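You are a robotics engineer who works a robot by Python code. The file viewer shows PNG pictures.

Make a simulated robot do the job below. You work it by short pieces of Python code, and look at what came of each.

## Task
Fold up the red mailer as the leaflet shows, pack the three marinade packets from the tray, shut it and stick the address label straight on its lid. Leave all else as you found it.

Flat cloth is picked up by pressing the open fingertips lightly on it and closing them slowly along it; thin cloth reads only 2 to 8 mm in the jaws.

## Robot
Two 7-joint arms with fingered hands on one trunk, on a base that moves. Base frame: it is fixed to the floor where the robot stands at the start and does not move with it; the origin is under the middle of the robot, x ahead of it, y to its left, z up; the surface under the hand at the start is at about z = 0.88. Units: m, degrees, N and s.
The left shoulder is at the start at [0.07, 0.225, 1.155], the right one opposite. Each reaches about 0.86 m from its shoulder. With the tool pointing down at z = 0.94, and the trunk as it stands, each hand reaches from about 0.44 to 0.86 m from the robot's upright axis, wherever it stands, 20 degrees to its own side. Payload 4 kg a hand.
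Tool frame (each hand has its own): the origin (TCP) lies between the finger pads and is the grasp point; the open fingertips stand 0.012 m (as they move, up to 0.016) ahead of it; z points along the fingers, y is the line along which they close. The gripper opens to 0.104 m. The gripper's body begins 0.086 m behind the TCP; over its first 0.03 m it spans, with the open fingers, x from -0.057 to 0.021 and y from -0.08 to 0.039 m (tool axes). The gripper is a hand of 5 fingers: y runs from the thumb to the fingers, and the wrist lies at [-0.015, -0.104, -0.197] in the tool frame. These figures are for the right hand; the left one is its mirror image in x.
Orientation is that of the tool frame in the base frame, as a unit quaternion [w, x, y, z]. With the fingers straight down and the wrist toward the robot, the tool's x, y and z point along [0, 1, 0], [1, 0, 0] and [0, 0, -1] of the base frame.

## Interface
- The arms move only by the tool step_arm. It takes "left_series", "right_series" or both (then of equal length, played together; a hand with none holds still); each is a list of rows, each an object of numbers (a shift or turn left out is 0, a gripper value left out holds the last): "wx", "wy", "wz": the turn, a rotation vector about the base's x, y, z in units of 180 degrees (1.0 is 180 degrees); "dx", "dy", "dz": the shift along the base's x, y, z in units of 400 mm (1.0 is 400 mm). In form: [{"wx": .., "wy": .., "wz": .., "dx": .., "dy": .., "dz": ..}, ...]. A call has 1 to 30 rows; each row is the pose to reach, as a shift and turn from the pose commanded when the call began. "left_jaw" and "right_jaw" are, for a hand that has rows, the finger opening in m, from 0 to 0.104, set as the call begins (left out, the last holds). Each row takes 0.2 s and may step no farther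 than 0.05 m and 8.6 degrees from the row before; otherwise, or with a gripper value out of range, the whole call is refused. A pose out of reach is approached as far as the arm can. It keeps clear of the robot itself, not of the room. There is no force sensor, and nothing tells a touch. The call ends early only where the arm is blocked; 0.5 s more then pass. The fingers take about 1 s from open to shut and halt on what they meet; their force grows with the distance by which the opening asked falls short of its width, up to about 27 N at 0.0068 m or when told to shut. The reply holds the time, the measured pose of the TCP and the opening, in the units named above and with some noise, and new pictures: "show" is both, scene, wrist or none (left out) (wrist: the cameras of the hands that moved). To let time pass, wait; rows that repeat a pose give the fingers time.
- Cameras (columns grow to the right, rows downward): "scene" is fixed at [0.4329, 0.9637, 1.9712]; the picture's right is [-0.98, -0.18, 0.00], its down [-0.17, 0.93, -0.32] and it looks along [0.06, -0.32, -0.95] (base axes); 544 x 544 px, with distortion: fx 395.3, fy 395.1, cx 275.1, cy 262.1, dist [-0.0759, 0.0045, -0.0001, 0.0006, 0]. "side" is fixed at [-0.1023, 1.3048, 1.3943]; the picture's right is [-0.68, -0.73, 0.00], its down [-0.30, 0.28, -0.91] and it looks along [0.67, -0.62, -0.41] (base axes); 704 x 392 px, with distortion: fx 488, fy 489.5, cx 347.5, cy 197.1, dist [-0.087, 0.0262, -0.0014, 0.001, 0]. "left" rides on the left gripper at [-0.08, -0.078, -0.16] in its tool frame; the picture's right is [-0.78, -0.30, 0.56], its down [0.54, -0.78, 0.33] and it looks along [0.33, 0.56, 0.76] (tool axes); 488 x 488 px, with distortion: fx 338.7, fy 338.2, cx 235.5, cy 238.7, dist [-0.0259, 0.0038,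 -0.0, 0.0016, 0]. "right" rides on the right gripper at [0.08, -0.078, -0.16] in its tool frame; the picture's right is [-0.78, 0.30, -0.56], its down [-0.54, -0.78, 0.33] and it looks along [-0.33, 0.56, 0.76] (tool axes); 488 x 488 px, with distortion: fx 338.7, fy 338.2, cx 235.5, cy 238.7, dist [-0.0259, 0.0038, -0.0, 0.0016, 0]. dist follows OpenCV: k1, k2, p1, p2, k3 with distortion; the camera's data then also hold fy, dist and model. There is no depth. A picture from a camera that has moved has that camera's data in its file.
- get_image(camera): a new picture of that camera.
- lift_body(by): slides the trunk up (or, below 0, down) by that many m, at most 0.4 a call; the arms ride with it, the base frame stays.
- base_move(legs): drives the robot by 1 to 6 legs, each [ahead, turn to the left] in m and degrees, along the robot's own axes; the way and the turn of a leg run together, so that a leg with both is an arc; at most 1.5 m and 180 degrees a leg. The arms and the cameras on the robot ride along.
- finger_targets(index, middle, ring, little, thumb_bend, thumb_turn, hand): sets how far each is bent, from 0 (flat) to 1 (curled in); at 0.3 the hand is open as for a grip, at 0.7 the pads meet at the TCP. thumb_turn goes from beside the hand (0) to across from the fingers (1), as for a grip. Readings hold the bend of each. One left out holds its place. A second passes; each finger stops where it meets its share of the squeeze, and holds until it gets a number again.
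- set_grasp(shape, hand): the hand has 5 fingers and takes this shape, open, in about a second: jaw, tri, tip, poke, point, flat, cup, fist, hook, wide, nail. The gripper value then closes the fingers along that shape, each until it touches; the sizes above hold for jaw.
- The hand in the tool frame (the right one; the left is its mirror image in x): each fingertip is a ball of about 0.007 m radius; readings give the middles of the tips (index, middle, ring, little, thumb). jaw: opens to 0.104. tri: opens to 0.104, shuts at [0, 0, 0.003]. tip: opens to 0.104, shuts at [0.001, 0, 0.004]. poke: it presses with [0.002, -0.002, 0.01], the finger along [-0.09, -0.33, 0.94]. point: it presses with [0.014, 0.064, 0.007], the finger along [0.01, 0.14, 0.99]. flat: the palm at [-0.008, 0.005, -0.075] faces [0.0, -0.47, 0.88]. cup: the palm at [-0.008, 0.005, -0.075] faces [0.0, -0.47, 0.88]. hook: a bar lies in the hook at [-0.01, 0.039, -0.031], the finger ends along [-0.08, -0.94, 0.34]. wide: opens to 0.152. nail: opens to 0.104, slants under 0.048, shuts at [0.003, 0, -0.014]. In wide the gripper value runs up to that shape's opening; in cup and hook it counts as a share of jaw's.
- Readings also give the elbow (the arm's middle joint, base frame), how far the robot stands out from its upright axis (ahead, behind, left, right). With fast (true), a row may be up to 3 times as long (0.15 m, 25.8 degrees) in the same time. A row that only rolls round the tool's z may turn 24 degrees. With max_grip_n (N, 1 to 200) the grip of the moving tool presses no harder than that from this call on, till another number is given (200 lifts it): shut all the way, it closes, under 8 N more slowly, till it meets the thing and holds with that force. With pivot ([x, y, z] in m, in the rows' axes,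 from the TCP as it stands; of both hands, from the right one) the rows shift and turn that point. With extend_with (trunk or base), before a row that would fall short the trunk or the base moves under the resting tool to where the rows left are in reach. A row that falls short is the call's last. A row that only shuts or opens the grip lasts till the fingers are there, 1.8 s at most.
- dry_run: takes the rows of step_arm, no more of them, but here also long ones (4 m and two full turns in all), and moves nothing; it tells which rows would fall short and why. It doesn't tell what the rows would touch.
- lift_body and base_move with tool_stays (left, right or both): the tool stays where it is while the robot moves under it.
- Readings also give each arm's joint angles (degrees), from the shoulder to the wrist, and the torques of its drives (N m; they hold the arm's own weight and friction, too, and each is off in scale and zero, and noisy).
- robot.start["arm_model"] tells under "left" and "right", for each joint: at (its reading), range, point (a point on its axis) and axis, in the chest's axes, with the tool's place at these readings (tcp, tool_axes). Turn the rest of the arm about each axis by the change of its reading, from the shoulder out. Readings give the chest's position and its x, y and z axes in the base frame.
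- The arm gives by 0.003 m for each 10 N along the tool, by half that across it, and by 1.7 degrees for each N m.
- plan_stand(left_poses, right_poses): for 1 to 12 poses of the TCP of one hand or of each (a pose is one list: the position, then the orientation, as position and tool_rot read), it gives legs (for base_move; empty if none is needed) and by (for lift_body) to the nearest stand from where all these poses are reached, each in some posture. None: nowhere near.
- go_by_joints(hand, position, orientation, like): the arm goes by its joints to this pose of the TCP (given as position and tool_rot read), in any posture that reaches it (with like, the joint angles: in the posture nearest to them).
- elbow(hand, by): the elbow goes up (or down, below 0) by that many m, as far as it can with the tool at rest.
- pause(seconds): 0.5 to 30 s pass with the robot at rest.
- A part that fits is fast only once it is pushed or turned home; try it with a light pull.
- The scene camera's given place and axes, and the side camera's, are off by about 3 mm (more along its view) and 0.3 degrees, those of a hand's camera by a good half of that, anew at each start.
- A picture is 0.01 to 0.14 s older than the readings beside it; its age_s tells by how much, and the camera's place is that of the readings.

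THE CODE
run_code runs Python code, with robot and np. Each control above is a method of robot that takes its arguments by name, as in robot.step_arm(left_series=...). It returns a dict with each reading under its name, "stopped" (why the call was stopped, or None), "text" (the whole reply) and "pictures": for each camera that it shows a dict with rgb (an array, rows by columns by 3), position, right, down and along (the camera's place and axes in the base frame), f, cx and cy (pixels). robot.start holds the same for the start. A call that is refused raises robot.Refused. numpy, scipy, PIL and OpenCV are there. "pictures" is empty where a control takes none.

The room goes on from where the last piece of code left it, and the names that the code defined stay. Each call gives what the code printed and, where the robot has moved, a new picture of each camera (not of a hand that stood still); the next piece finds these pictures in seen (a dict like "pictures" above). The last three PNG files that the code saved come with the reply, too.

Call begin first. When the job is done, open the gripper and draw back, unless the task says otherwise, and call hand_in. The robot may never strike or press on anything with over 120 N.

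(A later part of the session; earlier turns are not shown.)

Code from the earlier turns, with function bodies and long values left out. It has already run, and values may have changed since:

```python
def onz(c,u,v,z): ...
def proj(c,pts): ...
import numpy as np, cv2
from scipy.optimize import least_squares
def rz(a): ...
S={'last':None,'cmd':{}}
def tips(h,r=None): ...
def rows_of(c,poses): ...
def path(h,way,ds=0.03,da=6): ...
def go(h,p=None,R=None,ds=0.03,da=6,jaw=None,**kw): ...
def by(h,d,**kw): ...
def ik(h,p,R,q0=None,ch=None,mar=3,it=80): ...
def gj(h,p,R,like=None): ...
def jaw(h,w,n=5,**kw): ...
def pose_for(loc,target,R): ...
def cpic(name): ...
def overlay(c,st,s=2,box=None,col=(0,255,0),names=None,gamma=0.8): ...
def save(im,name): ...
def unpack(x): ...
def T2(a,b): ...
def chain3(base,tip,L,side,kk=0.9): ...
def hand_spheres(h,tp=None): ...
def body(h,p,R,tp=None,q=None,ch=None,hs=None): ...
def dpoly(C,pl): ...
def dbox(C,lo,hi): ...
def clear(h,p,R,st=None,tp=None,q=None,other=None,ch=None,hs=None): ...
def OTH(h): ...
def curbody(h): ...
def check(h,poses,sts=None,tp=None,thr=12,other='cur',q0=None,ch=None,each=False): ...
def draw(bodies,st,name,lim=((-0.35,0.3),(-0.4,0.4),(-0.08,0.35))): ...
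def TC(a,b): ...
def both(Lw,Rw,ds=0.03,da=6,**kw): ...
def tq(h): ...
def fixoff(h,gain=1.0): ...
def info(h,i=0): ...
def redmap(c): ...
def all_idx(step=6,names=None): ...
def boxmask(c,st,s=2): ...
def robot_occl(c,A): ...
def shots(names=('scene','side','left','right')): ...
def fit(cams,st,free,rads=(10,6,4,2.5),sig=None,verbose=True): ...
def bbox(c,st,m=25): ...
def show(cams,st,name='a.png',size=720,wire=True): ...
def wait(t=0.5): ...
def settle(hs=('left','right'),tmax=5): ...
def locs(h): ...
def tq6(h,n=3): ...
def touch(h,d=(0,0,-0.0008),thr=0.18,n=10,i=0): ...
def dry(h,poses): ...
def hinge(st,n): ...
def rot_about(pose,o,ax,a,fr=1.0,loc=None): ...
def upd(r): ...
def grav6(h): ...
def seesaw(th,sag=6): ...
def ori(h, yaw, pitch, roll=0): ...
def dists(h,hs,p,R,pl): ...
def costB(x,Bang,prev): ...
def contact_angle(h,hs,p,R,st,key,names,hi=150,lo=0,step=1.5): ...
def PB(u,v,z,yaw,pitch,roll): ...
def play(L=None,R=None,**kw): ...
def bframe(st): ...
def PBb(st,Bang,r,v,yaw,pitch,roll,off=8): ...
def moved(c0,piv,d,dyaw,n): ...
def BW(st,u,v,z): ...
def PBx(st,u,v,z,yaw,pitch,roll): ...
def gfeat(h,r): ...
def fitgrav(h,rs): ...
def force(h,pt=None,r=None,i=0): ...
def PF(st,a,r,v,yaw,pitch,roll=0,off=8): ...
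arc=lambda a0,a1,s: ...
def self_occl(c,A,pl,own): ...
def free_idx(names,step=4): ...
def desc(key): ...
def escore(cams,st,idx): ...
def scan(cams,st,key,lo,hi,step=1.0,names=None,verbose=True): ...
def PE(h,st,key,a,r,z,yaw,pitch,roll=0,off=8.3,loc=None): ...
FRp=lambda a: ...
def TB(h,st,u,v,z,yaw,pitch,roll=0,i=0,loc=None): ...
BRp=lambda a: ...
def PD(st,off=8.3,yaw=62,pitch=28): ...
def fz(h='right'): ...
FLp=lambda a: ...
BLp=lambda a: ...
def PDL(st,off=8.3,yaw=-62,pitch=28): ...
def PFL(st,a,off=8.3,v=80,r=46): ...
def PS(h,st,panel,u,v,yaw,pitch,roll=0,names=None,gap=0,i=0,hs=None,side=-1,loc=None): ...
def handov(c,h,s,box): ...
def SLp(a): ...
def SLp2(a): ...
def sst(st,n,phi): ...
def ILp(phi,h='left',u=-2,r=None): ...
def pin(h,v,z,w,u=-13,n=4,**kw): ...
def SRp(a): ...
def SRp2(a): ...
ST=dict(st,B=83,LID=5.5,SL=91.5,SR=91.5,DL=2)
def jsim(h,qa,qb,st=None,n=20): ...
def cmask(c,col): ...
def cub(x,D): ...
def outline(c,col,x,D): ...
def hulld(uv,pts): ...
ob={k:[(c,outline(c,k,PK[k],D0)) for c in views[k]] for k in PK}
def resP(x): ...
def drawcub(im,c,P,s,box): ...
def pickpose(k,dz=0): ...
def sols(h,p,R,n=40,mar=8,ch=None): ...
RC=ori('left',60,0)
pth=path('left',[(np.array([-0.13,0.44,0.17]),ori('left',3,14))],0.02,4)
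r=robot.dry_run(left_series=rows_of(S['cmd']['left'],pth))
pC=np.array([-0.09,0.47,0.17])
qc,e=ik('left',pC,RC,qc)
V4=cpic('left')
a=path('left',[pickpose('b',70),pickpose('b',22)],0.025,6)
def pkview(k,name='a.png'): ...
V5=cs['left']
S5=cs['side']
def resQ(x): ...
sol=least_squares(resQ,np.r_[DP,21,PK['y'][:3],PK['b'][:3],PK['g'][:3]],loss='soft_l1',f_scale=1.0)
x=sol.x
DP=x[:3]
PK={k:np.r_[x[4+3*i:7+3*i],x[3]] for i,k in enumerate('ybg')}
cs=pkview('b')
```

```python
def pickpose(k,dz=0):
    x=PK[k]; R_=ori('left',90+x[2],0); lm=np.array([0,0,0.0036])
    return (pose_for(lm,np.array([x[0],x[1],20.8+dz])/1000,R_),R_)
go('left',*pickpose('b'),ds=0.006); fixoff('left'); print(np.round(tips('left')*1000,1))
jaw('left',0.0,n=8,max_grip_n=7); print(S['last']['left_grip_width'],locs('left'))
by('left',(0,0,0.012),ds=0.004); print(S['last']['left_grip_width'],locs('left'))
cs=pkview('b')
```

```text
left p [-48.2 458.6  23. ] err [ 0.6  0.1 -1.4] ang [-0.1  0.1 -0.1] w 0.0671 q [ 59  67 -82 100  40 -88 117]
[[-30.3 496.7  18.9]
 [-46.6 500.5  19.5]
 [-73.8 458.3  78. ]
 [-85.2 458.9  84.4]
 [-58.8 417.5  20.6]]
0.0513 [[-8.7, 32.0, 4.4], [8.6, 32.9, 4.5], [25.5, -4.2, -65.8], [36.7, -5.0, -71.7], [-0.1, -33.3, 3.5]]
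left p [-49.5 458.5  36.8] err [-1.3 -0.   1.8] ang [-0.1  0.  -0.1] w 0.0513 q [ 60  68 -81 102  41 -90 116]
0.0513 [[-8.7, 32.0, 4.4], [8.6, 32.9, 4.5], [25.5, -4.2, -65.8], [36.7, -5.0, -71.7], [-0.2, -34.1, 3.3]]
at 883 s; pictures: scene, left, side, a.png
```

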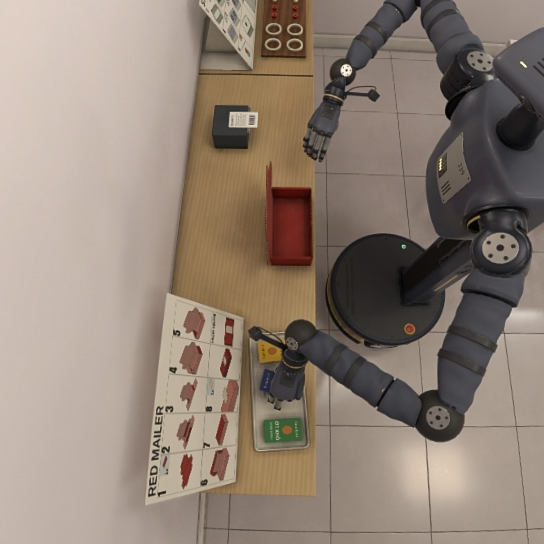

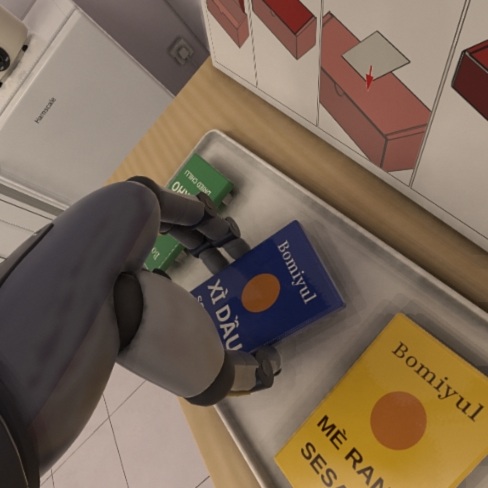

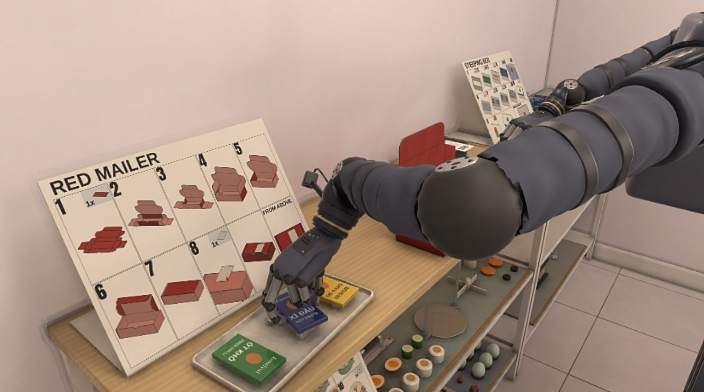

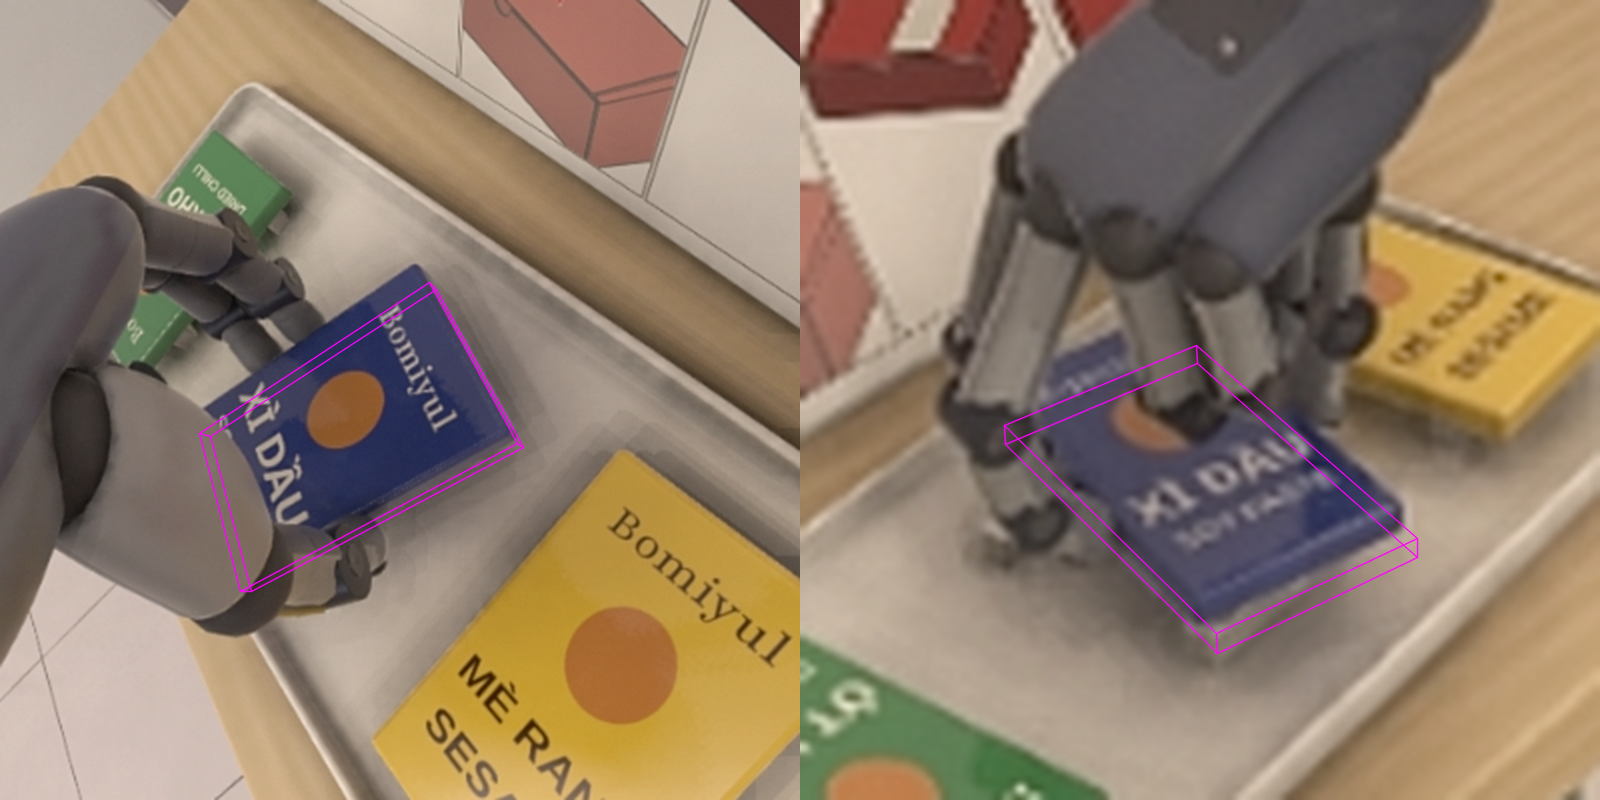

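```python
def placepose(z,du=-1,dv=0,pit=-2):
    R_=rz(ST['yaw'])@ori('left',0,pit); return (pose_for(np.array([0,0,0.0036]),BW(ST,du,dv,z),R_),R_)
def carry():
    p,R=S['cmd']['left']
    return path('left',[(np.r_[p[:2],0.085],R),(np.array([-0.085,0.30,0.10]),ori('left',25,0)),(np.array([-0.09,0.18,0.10]),ori('left',0,0)),placepose(92,-12),placepose(70)],0.02,4)
a=carry(); w,b,q=check('left',a,ST,thr=15); dry('left',a[1::2])
if w<0.002 and b['other'][0]>20:
    play(L=a); fixoff('left'); print(S['last']['left_grip_width'])
    cs=shots(); st=fit(cs,ST,['u','v','yaw'],rads=(4,2.5)); show(cs,st)
    check('left',[placepose(10)],st,thr=15)
```

```text
left ik 0.0 q [ 66  23 -87 115  32 -93  89] {'LID': (6.2, 'm2', 33)}
dry: every row is in reach
left fingertips at the last pose, as now bent (base frame): [[0.493, 0.477, 0.95], [0.49, 0.494, 0.95], [0.453, 0.504, 1.021], [0.451, 0.516, 1.026], [0.425, 0.475, 0.953]]
left p [-71.7   7.9  73.6] err [ 0.5 -0.2  0. ] ang [ 0.  -0.5 -0.2] w 0.0509 q [ 67  23 -88 115  32 -93  89]
0.0509
fit [(104, 1.14), (169, 1.26), (65, 1.34), (186, 0.24)] u=-71.0(0.2) v=8.9(0.4) yaw=0.5(0.2)
left ik 0.0 q [ 62  23 -92 110  26 -87  91] {'table': (1.0, 'mT', 0), 'base': (-2.1, 'mT', 0), 'F': (6.3, 't3', 0), 'B': (3.7, 'm2', 0), 'LID': (7.2, 'm1', 0)}
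at 891 s; pictures: scene, left, side, a.png
```

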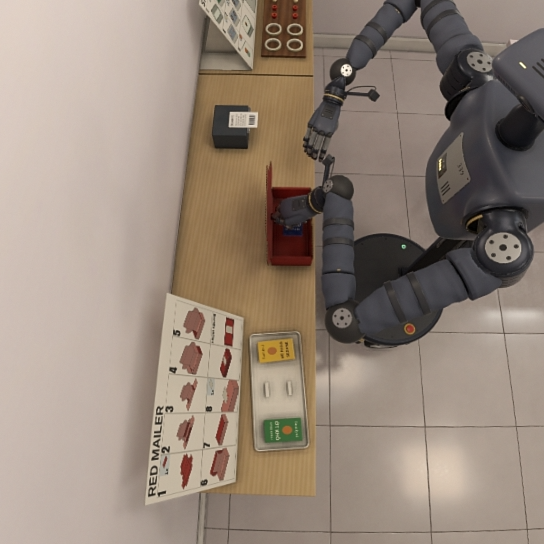

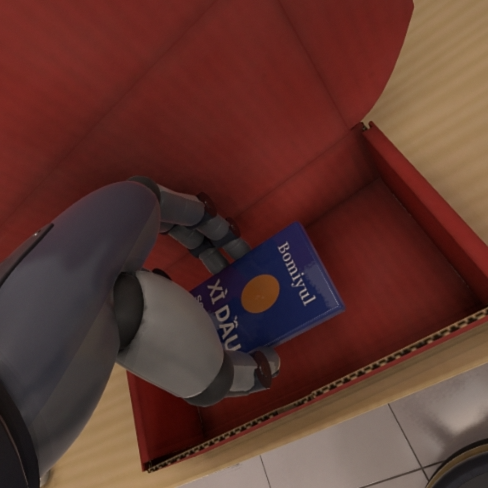

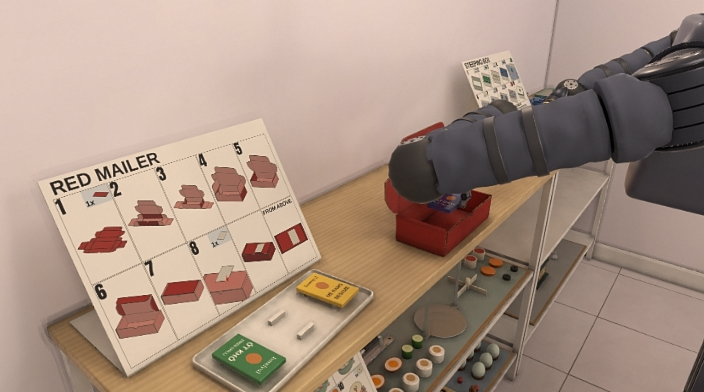

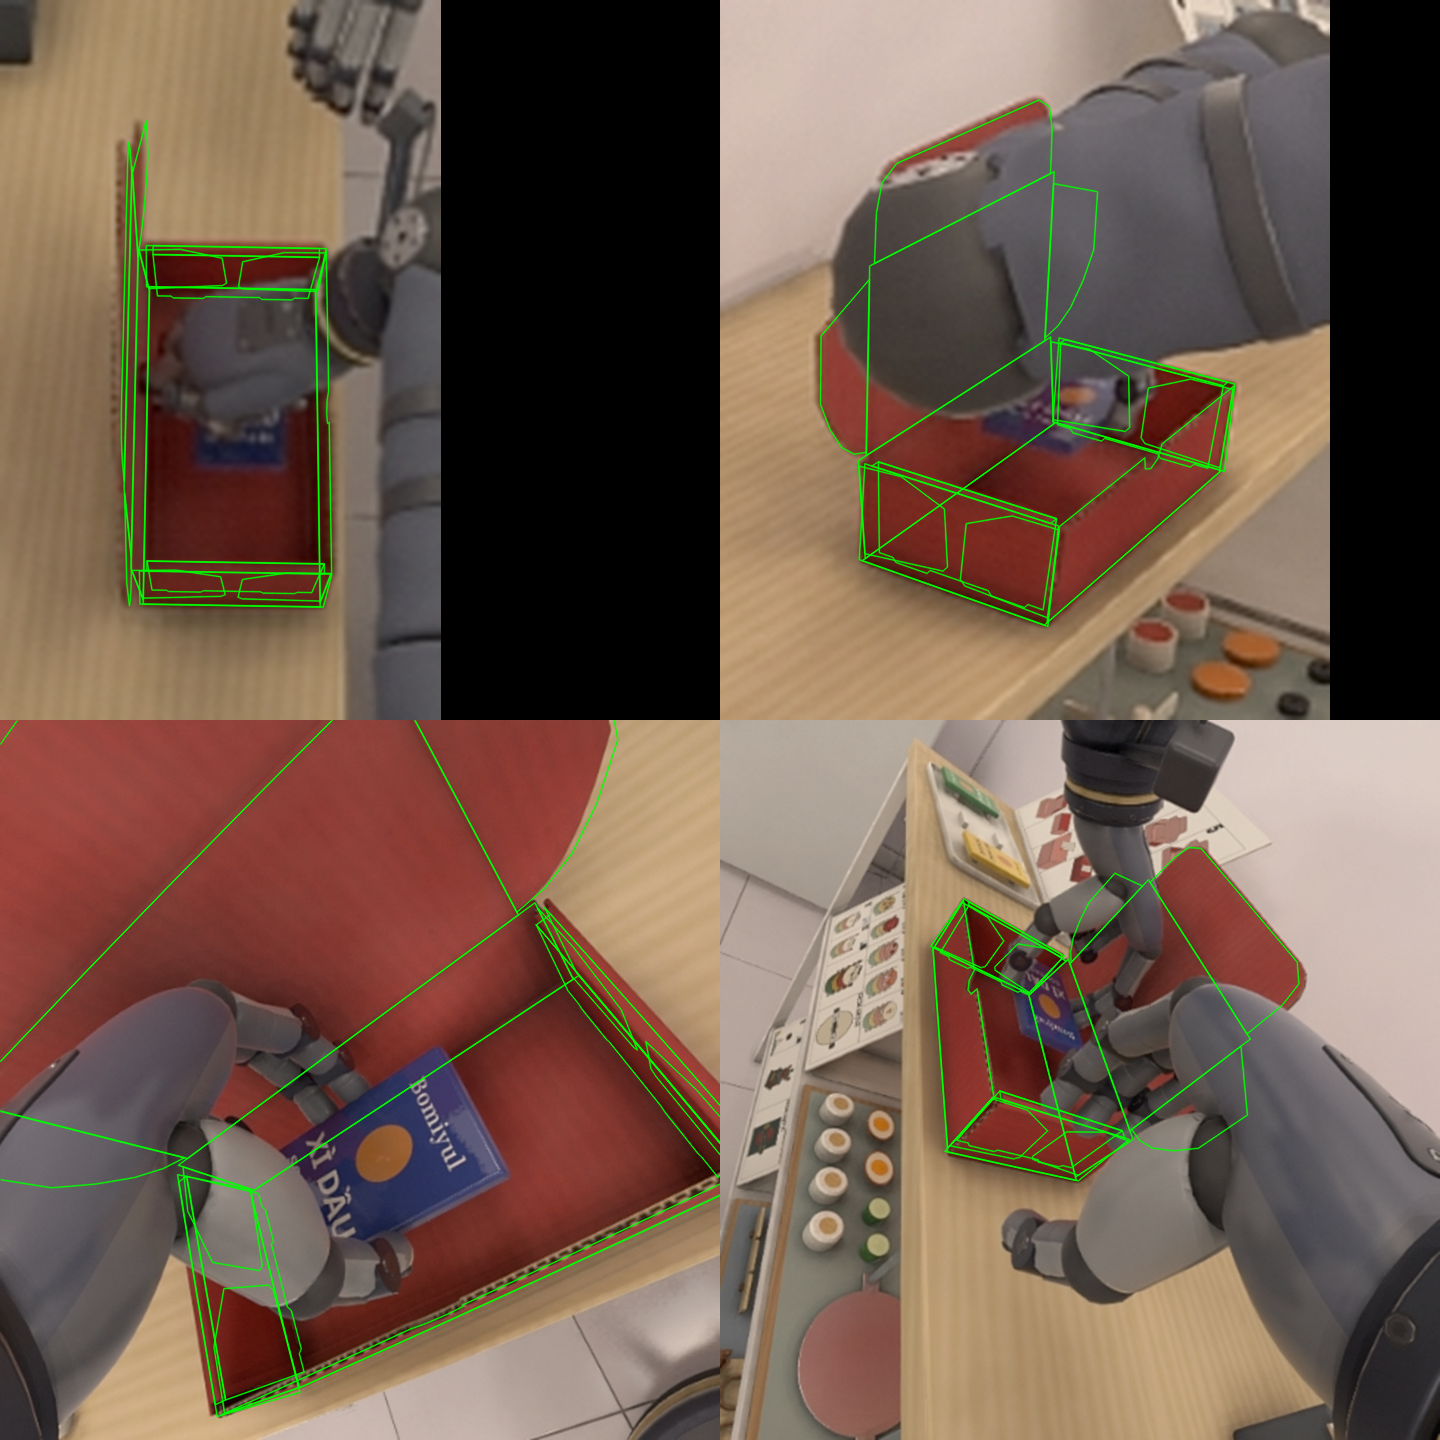

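```python
ST=dict(ST,u=-71.2,v=8.3,yaw=0.45)
go('left',*placepose(25,-2),ds=0.008,quiet=True); go('left',*placepose(12.5,-2),ds=0.003); print(np.round(tips('left')*1000,1))
jaw('left',0.061,n=4); print(S['last']['left_grip_width'])
go('left',*placepose(30,-2),ds=0.005,quiet=True); go('left',*placepose(85,-6),ds=0.012)
cs=shots(); st=fit(cs,ST,['u','v','yaw'],rads=(4,2.5)); show(cs,st,wire=False)
```

```text
left p [-73.6   8.6  17.4] err [-0.6  0.3  1.3] ang [-0.   0.1  0.1] w 0.0508 q [ 62  23 -92 110  26 -88  91]
[[ -40.6   -0.2   13.3]
 [ -41.    17.5   11.7]
 [ -75.6   34.1   83.3]
 [ -76.3   45.3   89.2]
 [-107.5    9.3   15.4]]
0.0606
left p [-78.3   7.5  89.8] err [-1.2 -0.7  1.2] ang [-0.   0.1  0.1] w 0.0595 q [ 67  23 -86 117  34 -96  89]
fit [(103, 1.35), (174, 0.9), (27, 0.9), (188, 0.69)] u=-70.4(0.3) v=9.7(0.4) yaw=0.4(0.2)
at 898 s; pictures: scene, left, side, a.png
```

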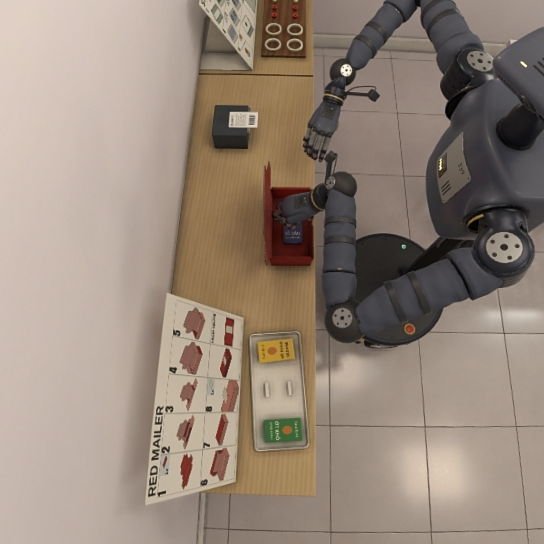

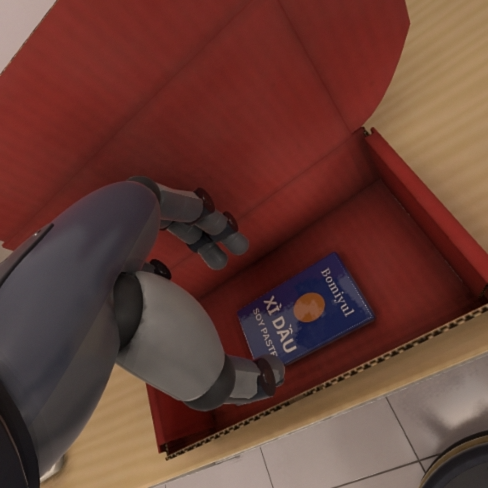

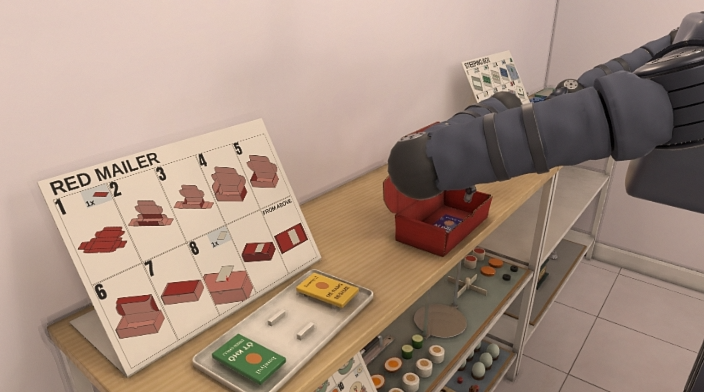

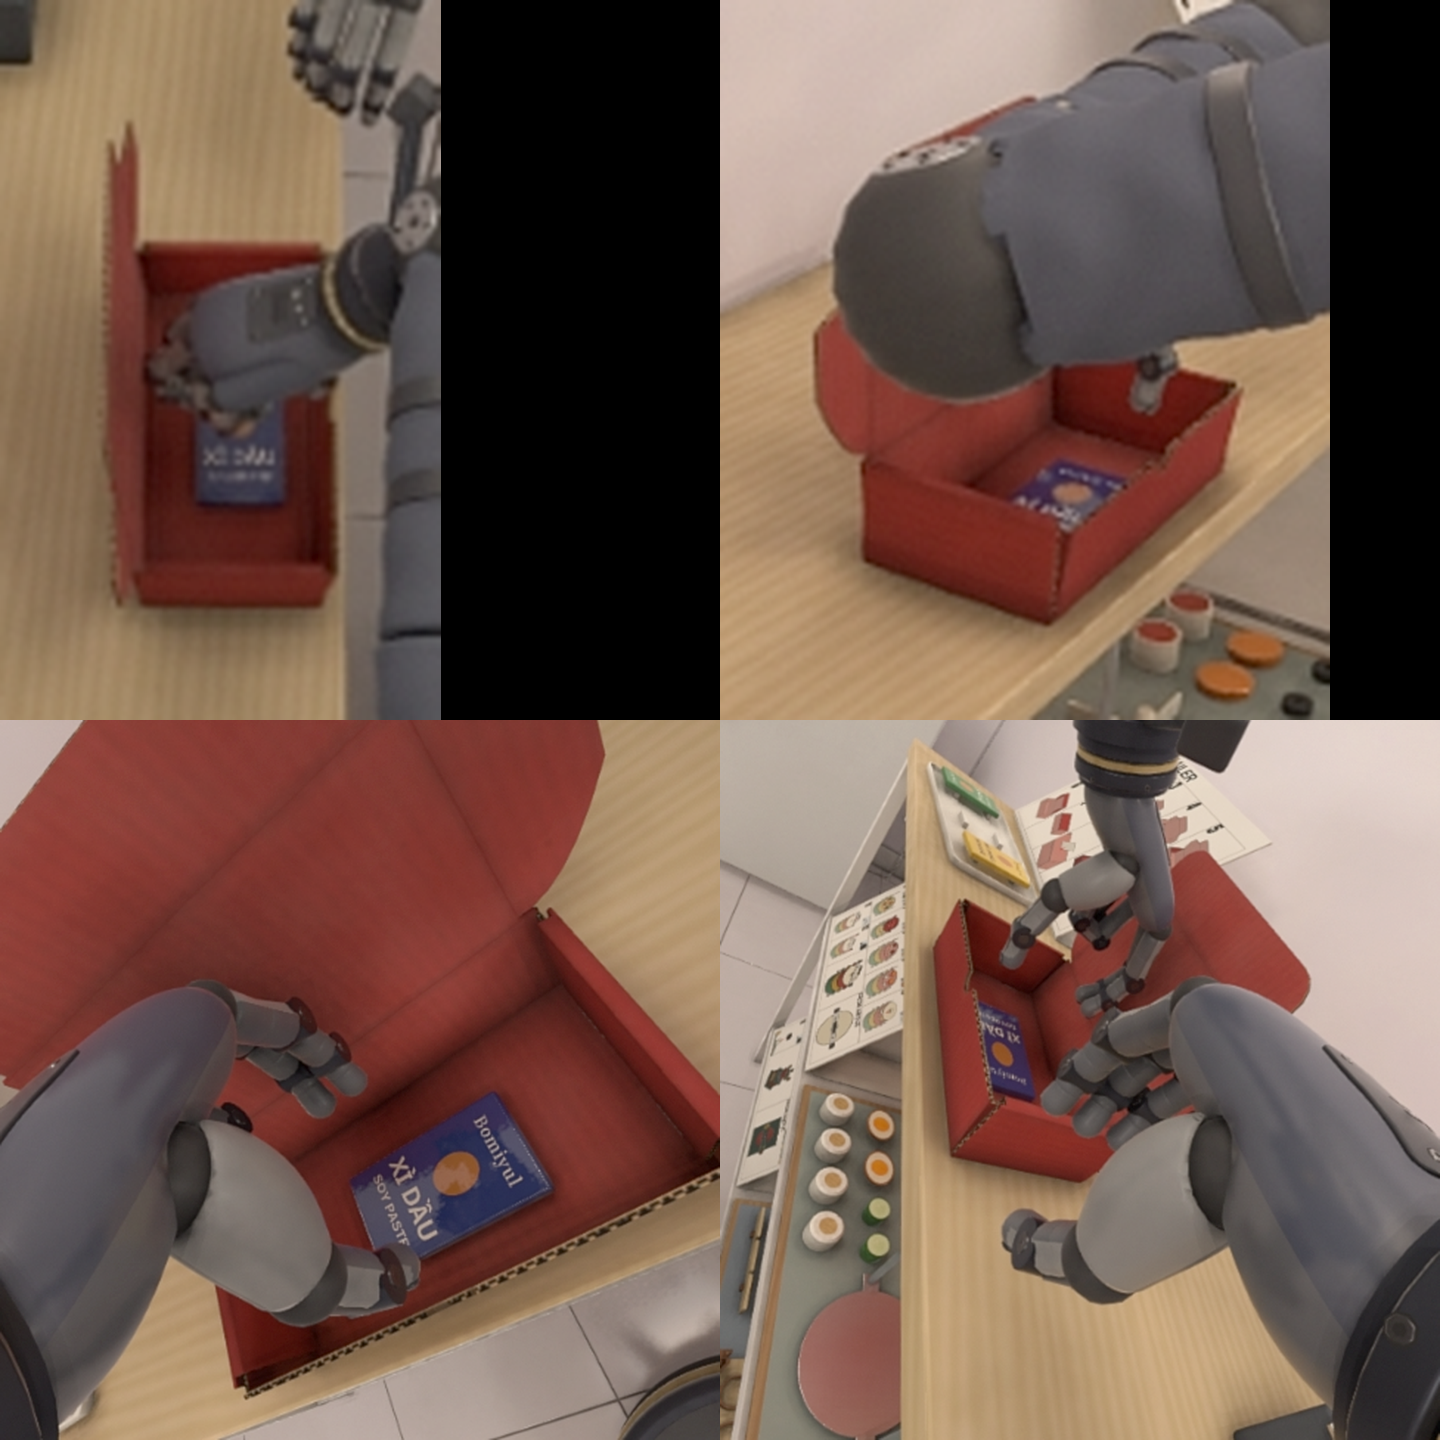

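```python
st=fit(cs,ST,['u','v','yaw','B','LID'],rads=(6,4,2.5)); st=scan(cs,st,'F',75,100,names=['F']); ST=dict(st)
def back(k):
    return path('left',[placepose(92,-12),(np.array([-0.09,0.18,0.10]),ori('left',0,0)),(np.array([-0.085,0.30,0.10]),ori('left',25,0)),pickpose(k,70),pickpose(k,20)],0.025,6)
a=back('y'); w,b,q=check('left',a,ST,thr=15); dry('left',a[1::2])
if w<0.002:
    play(L=a,ljaw=0.067); fixoff('left'); wait(0.5); cs=pkview('y')
```

```text
fit [(108, 1.25), (173, 0.93), (35, 1.44), (189, 0.71)] u=-70.7(0.3) v=9.4(0.5) yaw=1.1(0.2) B=80.7(1.0) LID=4.4(2.0)
scan F 85.0 peak 11.7 med 0.4 [(85.0, 2.0), (83.0, 3.5), (87.0, 3.9), (85.0, 7.7)]
left ik 0.0001 q [  70   52  -89   96   54 -107  142] {}
dry: every row is in reach
left fingertips at the last pose, as now bent (base frame): [[0.438, 0.884, 0.922], [0.421, 0.878, 0.922], [0.418, 0.832, 0.982], [0.407, 0.828, 0.988], [0.45, 0.808, 0.923]]
left p [-41.5 370.4  45.9] err [-3.1 -1.5  1.5] ang [-0.2  0.1 -0.1] w 0.0648 q [  69   52  -87   97   53 -108  142]
at 905 s; pictures: scene, left, side, a.png
```

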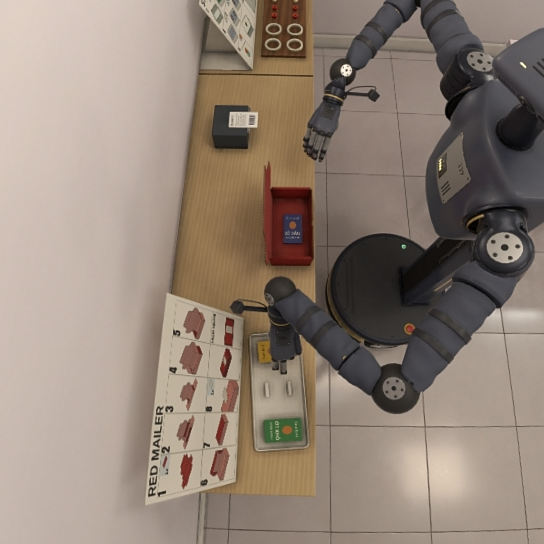

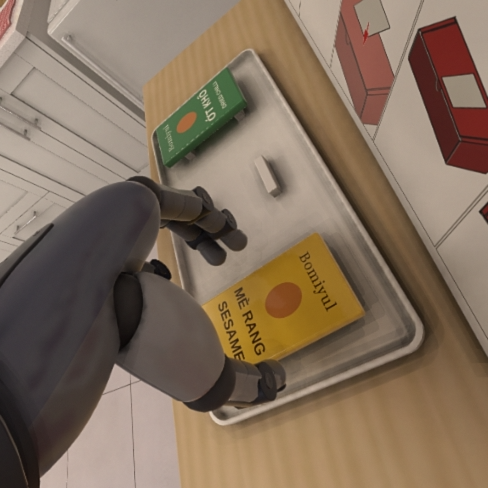

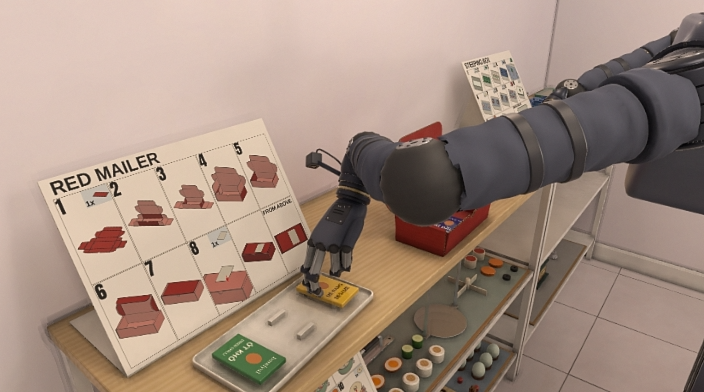

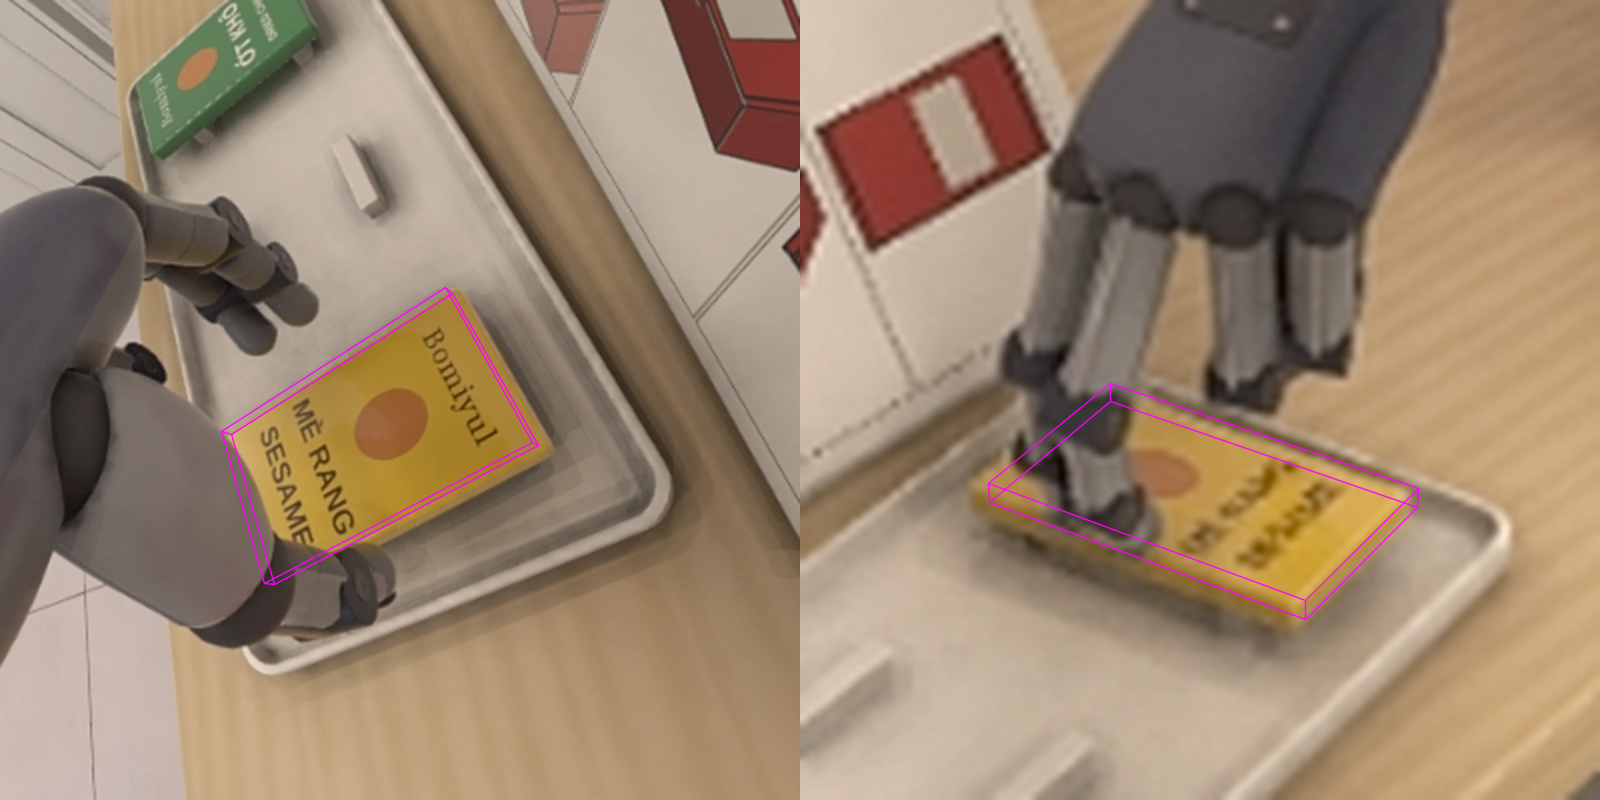

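```python
def refit(k,c):
    p=outline(c,k,PK[k],DP); o=[(c,p)]*4+[(cc,pp_) for cc,pp_ in ob[k] if cc['rgb'].shape[0]==488]
    f=lambda x: np.concatenate([hulld(proj(cc,cub(np.r_[x[:3],24.6],[x[3],x[4],x[5]])),pp_) for cc,pp_ in o])
    s=least_squares(f,np.r_[PK[k][:3],DP],loss='soft_l1',f_scale=1.0); print(k,np.round(s.x,1),np.median(abs(s.fun))); return s.x
x=refit('y',cs['left']); PK['y'][:3]=x[:3]; WY=x[4]
c=cs['left']
for px in ((400,607),(520,570),(640,528)):
    print(np.round(onz(c,px[0]/2+88,px[1]/2+88,0.015)*1000,1))
print(np.round(cub(PK['y'],x[3:6])[:4]*1000,1))
```

```text
y [-33.9 371.4   7.2  87.   53.4  13.5] 1.1449305979203928
[-42.6 322.9  15. ]
[ -5.9 323.4  15. ]
[ 26.4 324.7  15. ]
[[-73.7 339.5  24.6]
 [-80.4 392.5  24.6]
 [ 12.6 350.4  24.6]
 [  6.  403.3  24.6]]
at 905 s; pictures: none, as the robot has not moved
```

```python
P=[onz(c,(px[0]+0.5)/2+87.5,(px[1]+0.5)/2+87.5,0.024)*1000 for px in ((457,289),(551,450),(232,428),(365,543))]
print(np.round(P,1)); e=P[0]-P[2]; print(np.degrees(np.arctan2(e[1],e[0])),np.linalg.norm(e),np.linalg.norm(P[0]-P[1]))
e/=np.linalg.norm(e); cen=(P[0]+P[1])/2-e*47.5; print(cen)
```

```text
[[  7.4 402.8  24. ]
 [ 15.1 348.   24. ]
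 [-84.1 392.5  24. ]
 [-44.1 341.2  24. ]]
6.380204016447617 92.02252123900297 55.34821338361921
[-35.9691 370.0871  24.    ]
at 905 s; pictures: none, as the robot has not moved
```

```python
PK['y'][:3]=[-36.3,370.6,7.2]
go('left',*pickpose('y',8),ds=0.006,jaw=0.068,quiet=True); fixoff('left'); go('left',*pickpose('y'),ds=0.004); print(np.round(tips('left')*1000,1))
jaw('left',0.0,n=8,max_grip_n=7); print(S['last']['left_grip_width'])
by('left',(0,0,0.012),ds=0.004); print(S['last']['left_grip_width'],locs('left'))
a=carry(); w,b,q=check('left',a,ST,thr=15); dry('left',a[1::2])
cs=pkview('y')
```

```text
left p [-37.9 370.2  25.2] err [-1.6 -0.4  0.8] ang [-0.2  0.1  0.1] w 0.0658 q [  67   51  -88   94   52 -105  142]
[[-34.  412.2  21.1]
 [-51.8 409.9  21.3]
 [-61.3 360.3  80.8]
 [-72.5 358.3  87.2]
 [-32.6 328.3  22.9]]
0.0512
left p [-38.3 371.1  38.3] err [-2.   0.5  1.9] ang [-0.2  0.1  0.1] w 0.0512 q [  69   52  -88   96   53 -106  142]
0.0512 [[-8.8, 32.2, 3.9], [7.9, 32.8, 3.7], [24.8, -5.4, -66.1], [37.0, -4.9, -69.8], [-0.6, -33.8, 3.3]]
left ik 0.0 q [ 74  23 -95 115  37 -89  96] {'LID': (10.7, 'm2', 39)}
dry: every row is in reach
left fingertips at the last pose, as now bent (base frame): [[0.49, 0.478, 0.949], [0.489, 0.495, 0.949], [0.451, 0.506, 1.02], [0.449, 0.518, 1.024], [0.424, 0.476, 0.952]]
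at 910 s; pictures: scene, left, side, a.png
```

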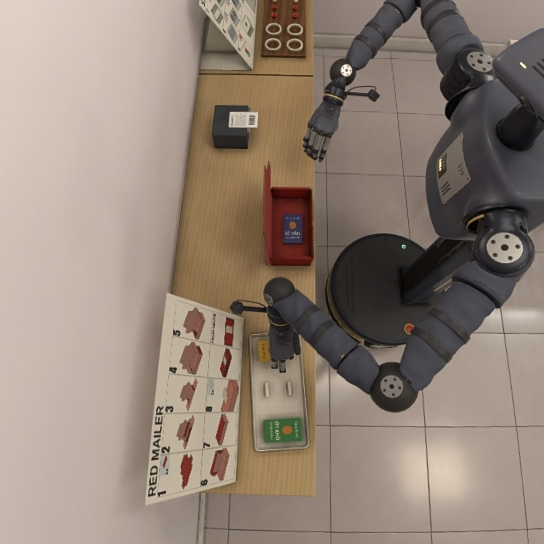

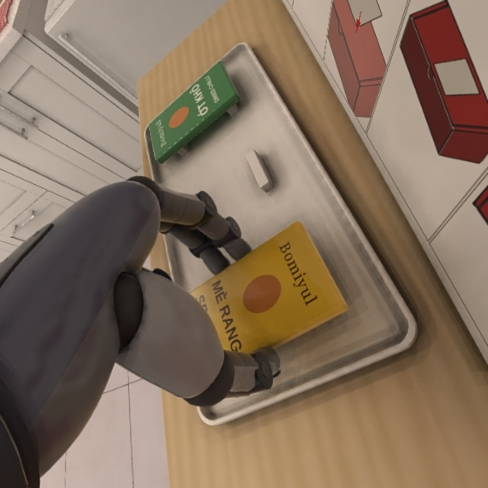

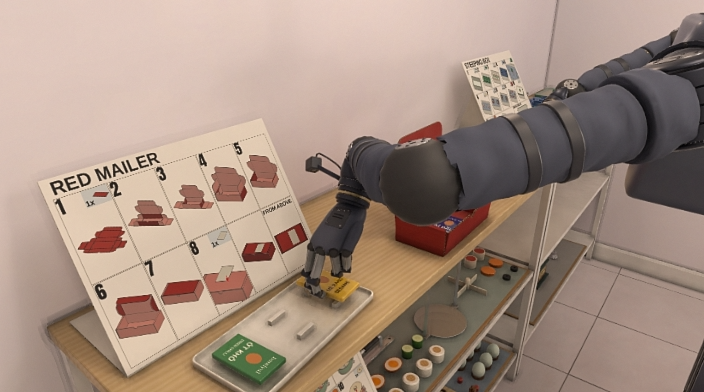

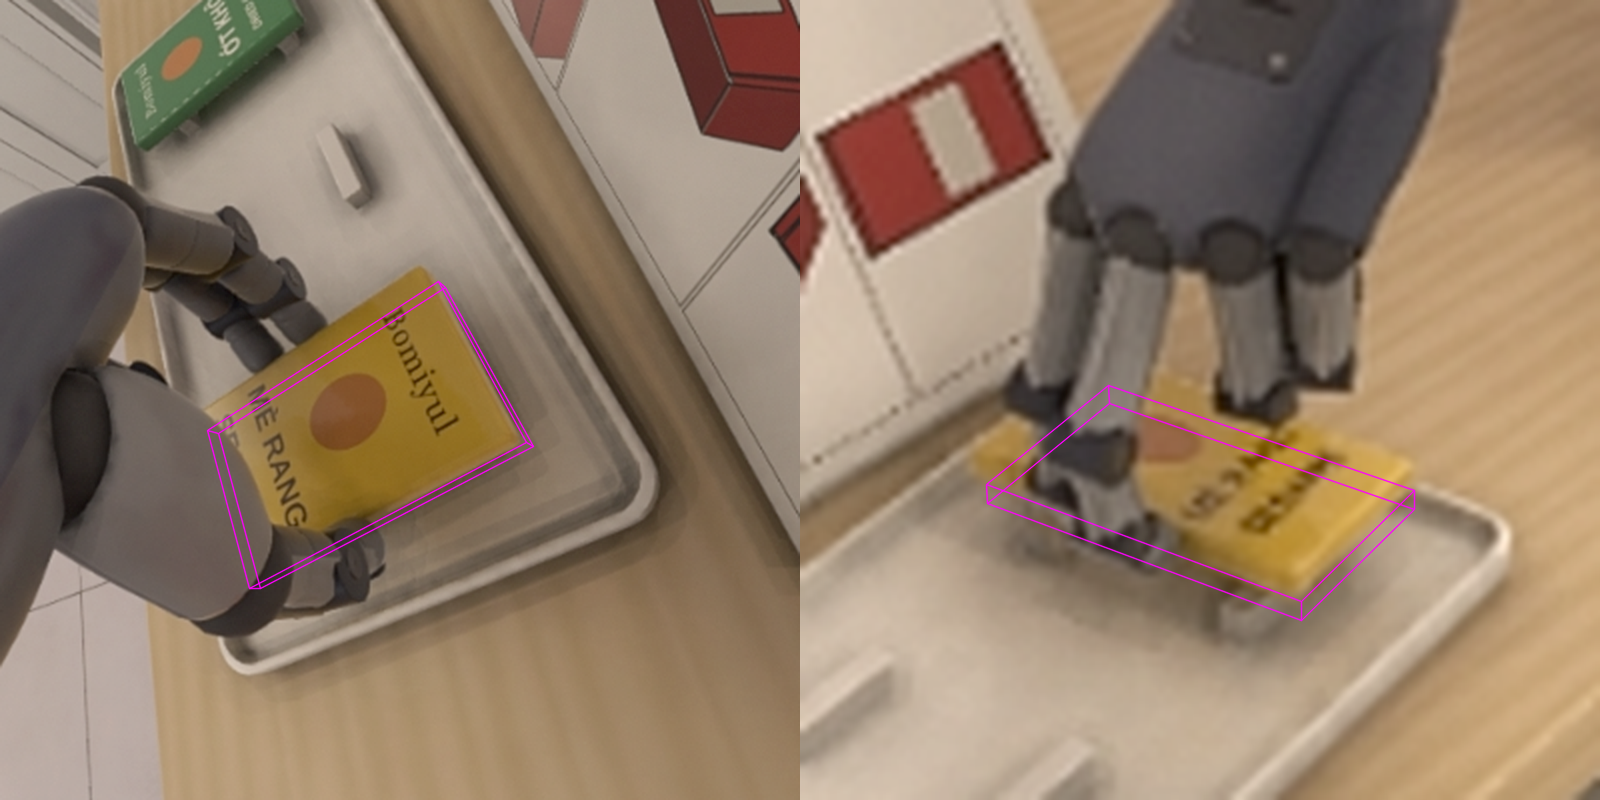

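```python
play(L=a); fixoff('left'); print(S['last']['left_grip_width'])
go('left',*placepose(28,-2.5,-1),ds=0.008,quiet=True); go('left',*placepose(14,-2.5,-1),ds=0.003); print(np.round(tips('left')[[0,1,4]]*1000,1))
jaw('left',0.059,n=4); print(S['last']['left_grip_width'])
go('left',*placepose(32,-2.5,-1),ds=0.005,quiet=True); go('left',*placepose(85,-6),ds=0.012)
c1=cpic('left'); save(overlay(c1,None,1.6),'b.png')
a=back('g'); w,b,q=check('left',a,ST,thr=15); dry('left',a[1::2])
if w<0.002:
    play(L=a,ljaw=0.067); fixoff('left'); wait(0.5); cs=pkview('g')
```

```text
left p [-73.5   9.9  73.8] err [-2.   0.5  0.2] ang [-0.1 -0.1 -0.2] w 0.051 q [ 74  23 -95 115  37 -89  96]
0.051
left p [-72.7   6.4  20.4] err [ 0.3 -1.9  2.8] ang [-0.1 -0.4 -0.2] w 0.0509 q [ 69  22 -99 111  30 -84  97]
[[ -40.5   -1.9   15.6]
 [ -41.3   14.9   16.9]
 [-106.6    5.4   18. ]]
0.0582
left p [-76.7   6.7  90. ] err [-0.2 -2.5  1.4] ang [-0.  -0.2 -0.3] w 0.0583 q [ 75  23 -94 117  38 -91  96]
left ik 0.0001 q [ 72  71 -92  85  51 -85 118] {}
dry: every row is in reach
left fingertips at the last pose, as now bent (base frame): [[0.391, 1.079, 0.946], [0.374, 1.075, 0.947], [0.368, 1.029, 1.005], [0.357, 1.026, 1.012], [0.399, 1.006, 0.947]]
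left p [-59.  572.4  43.5] err [ 1.  -2.  -0.9] ang [ 0.1  0.1 -0.1] w 0.0651 q [ 74  71 -95  86  52 -85 119]
at 933 s; pictures: scene, left, side, b.png, a.png
```

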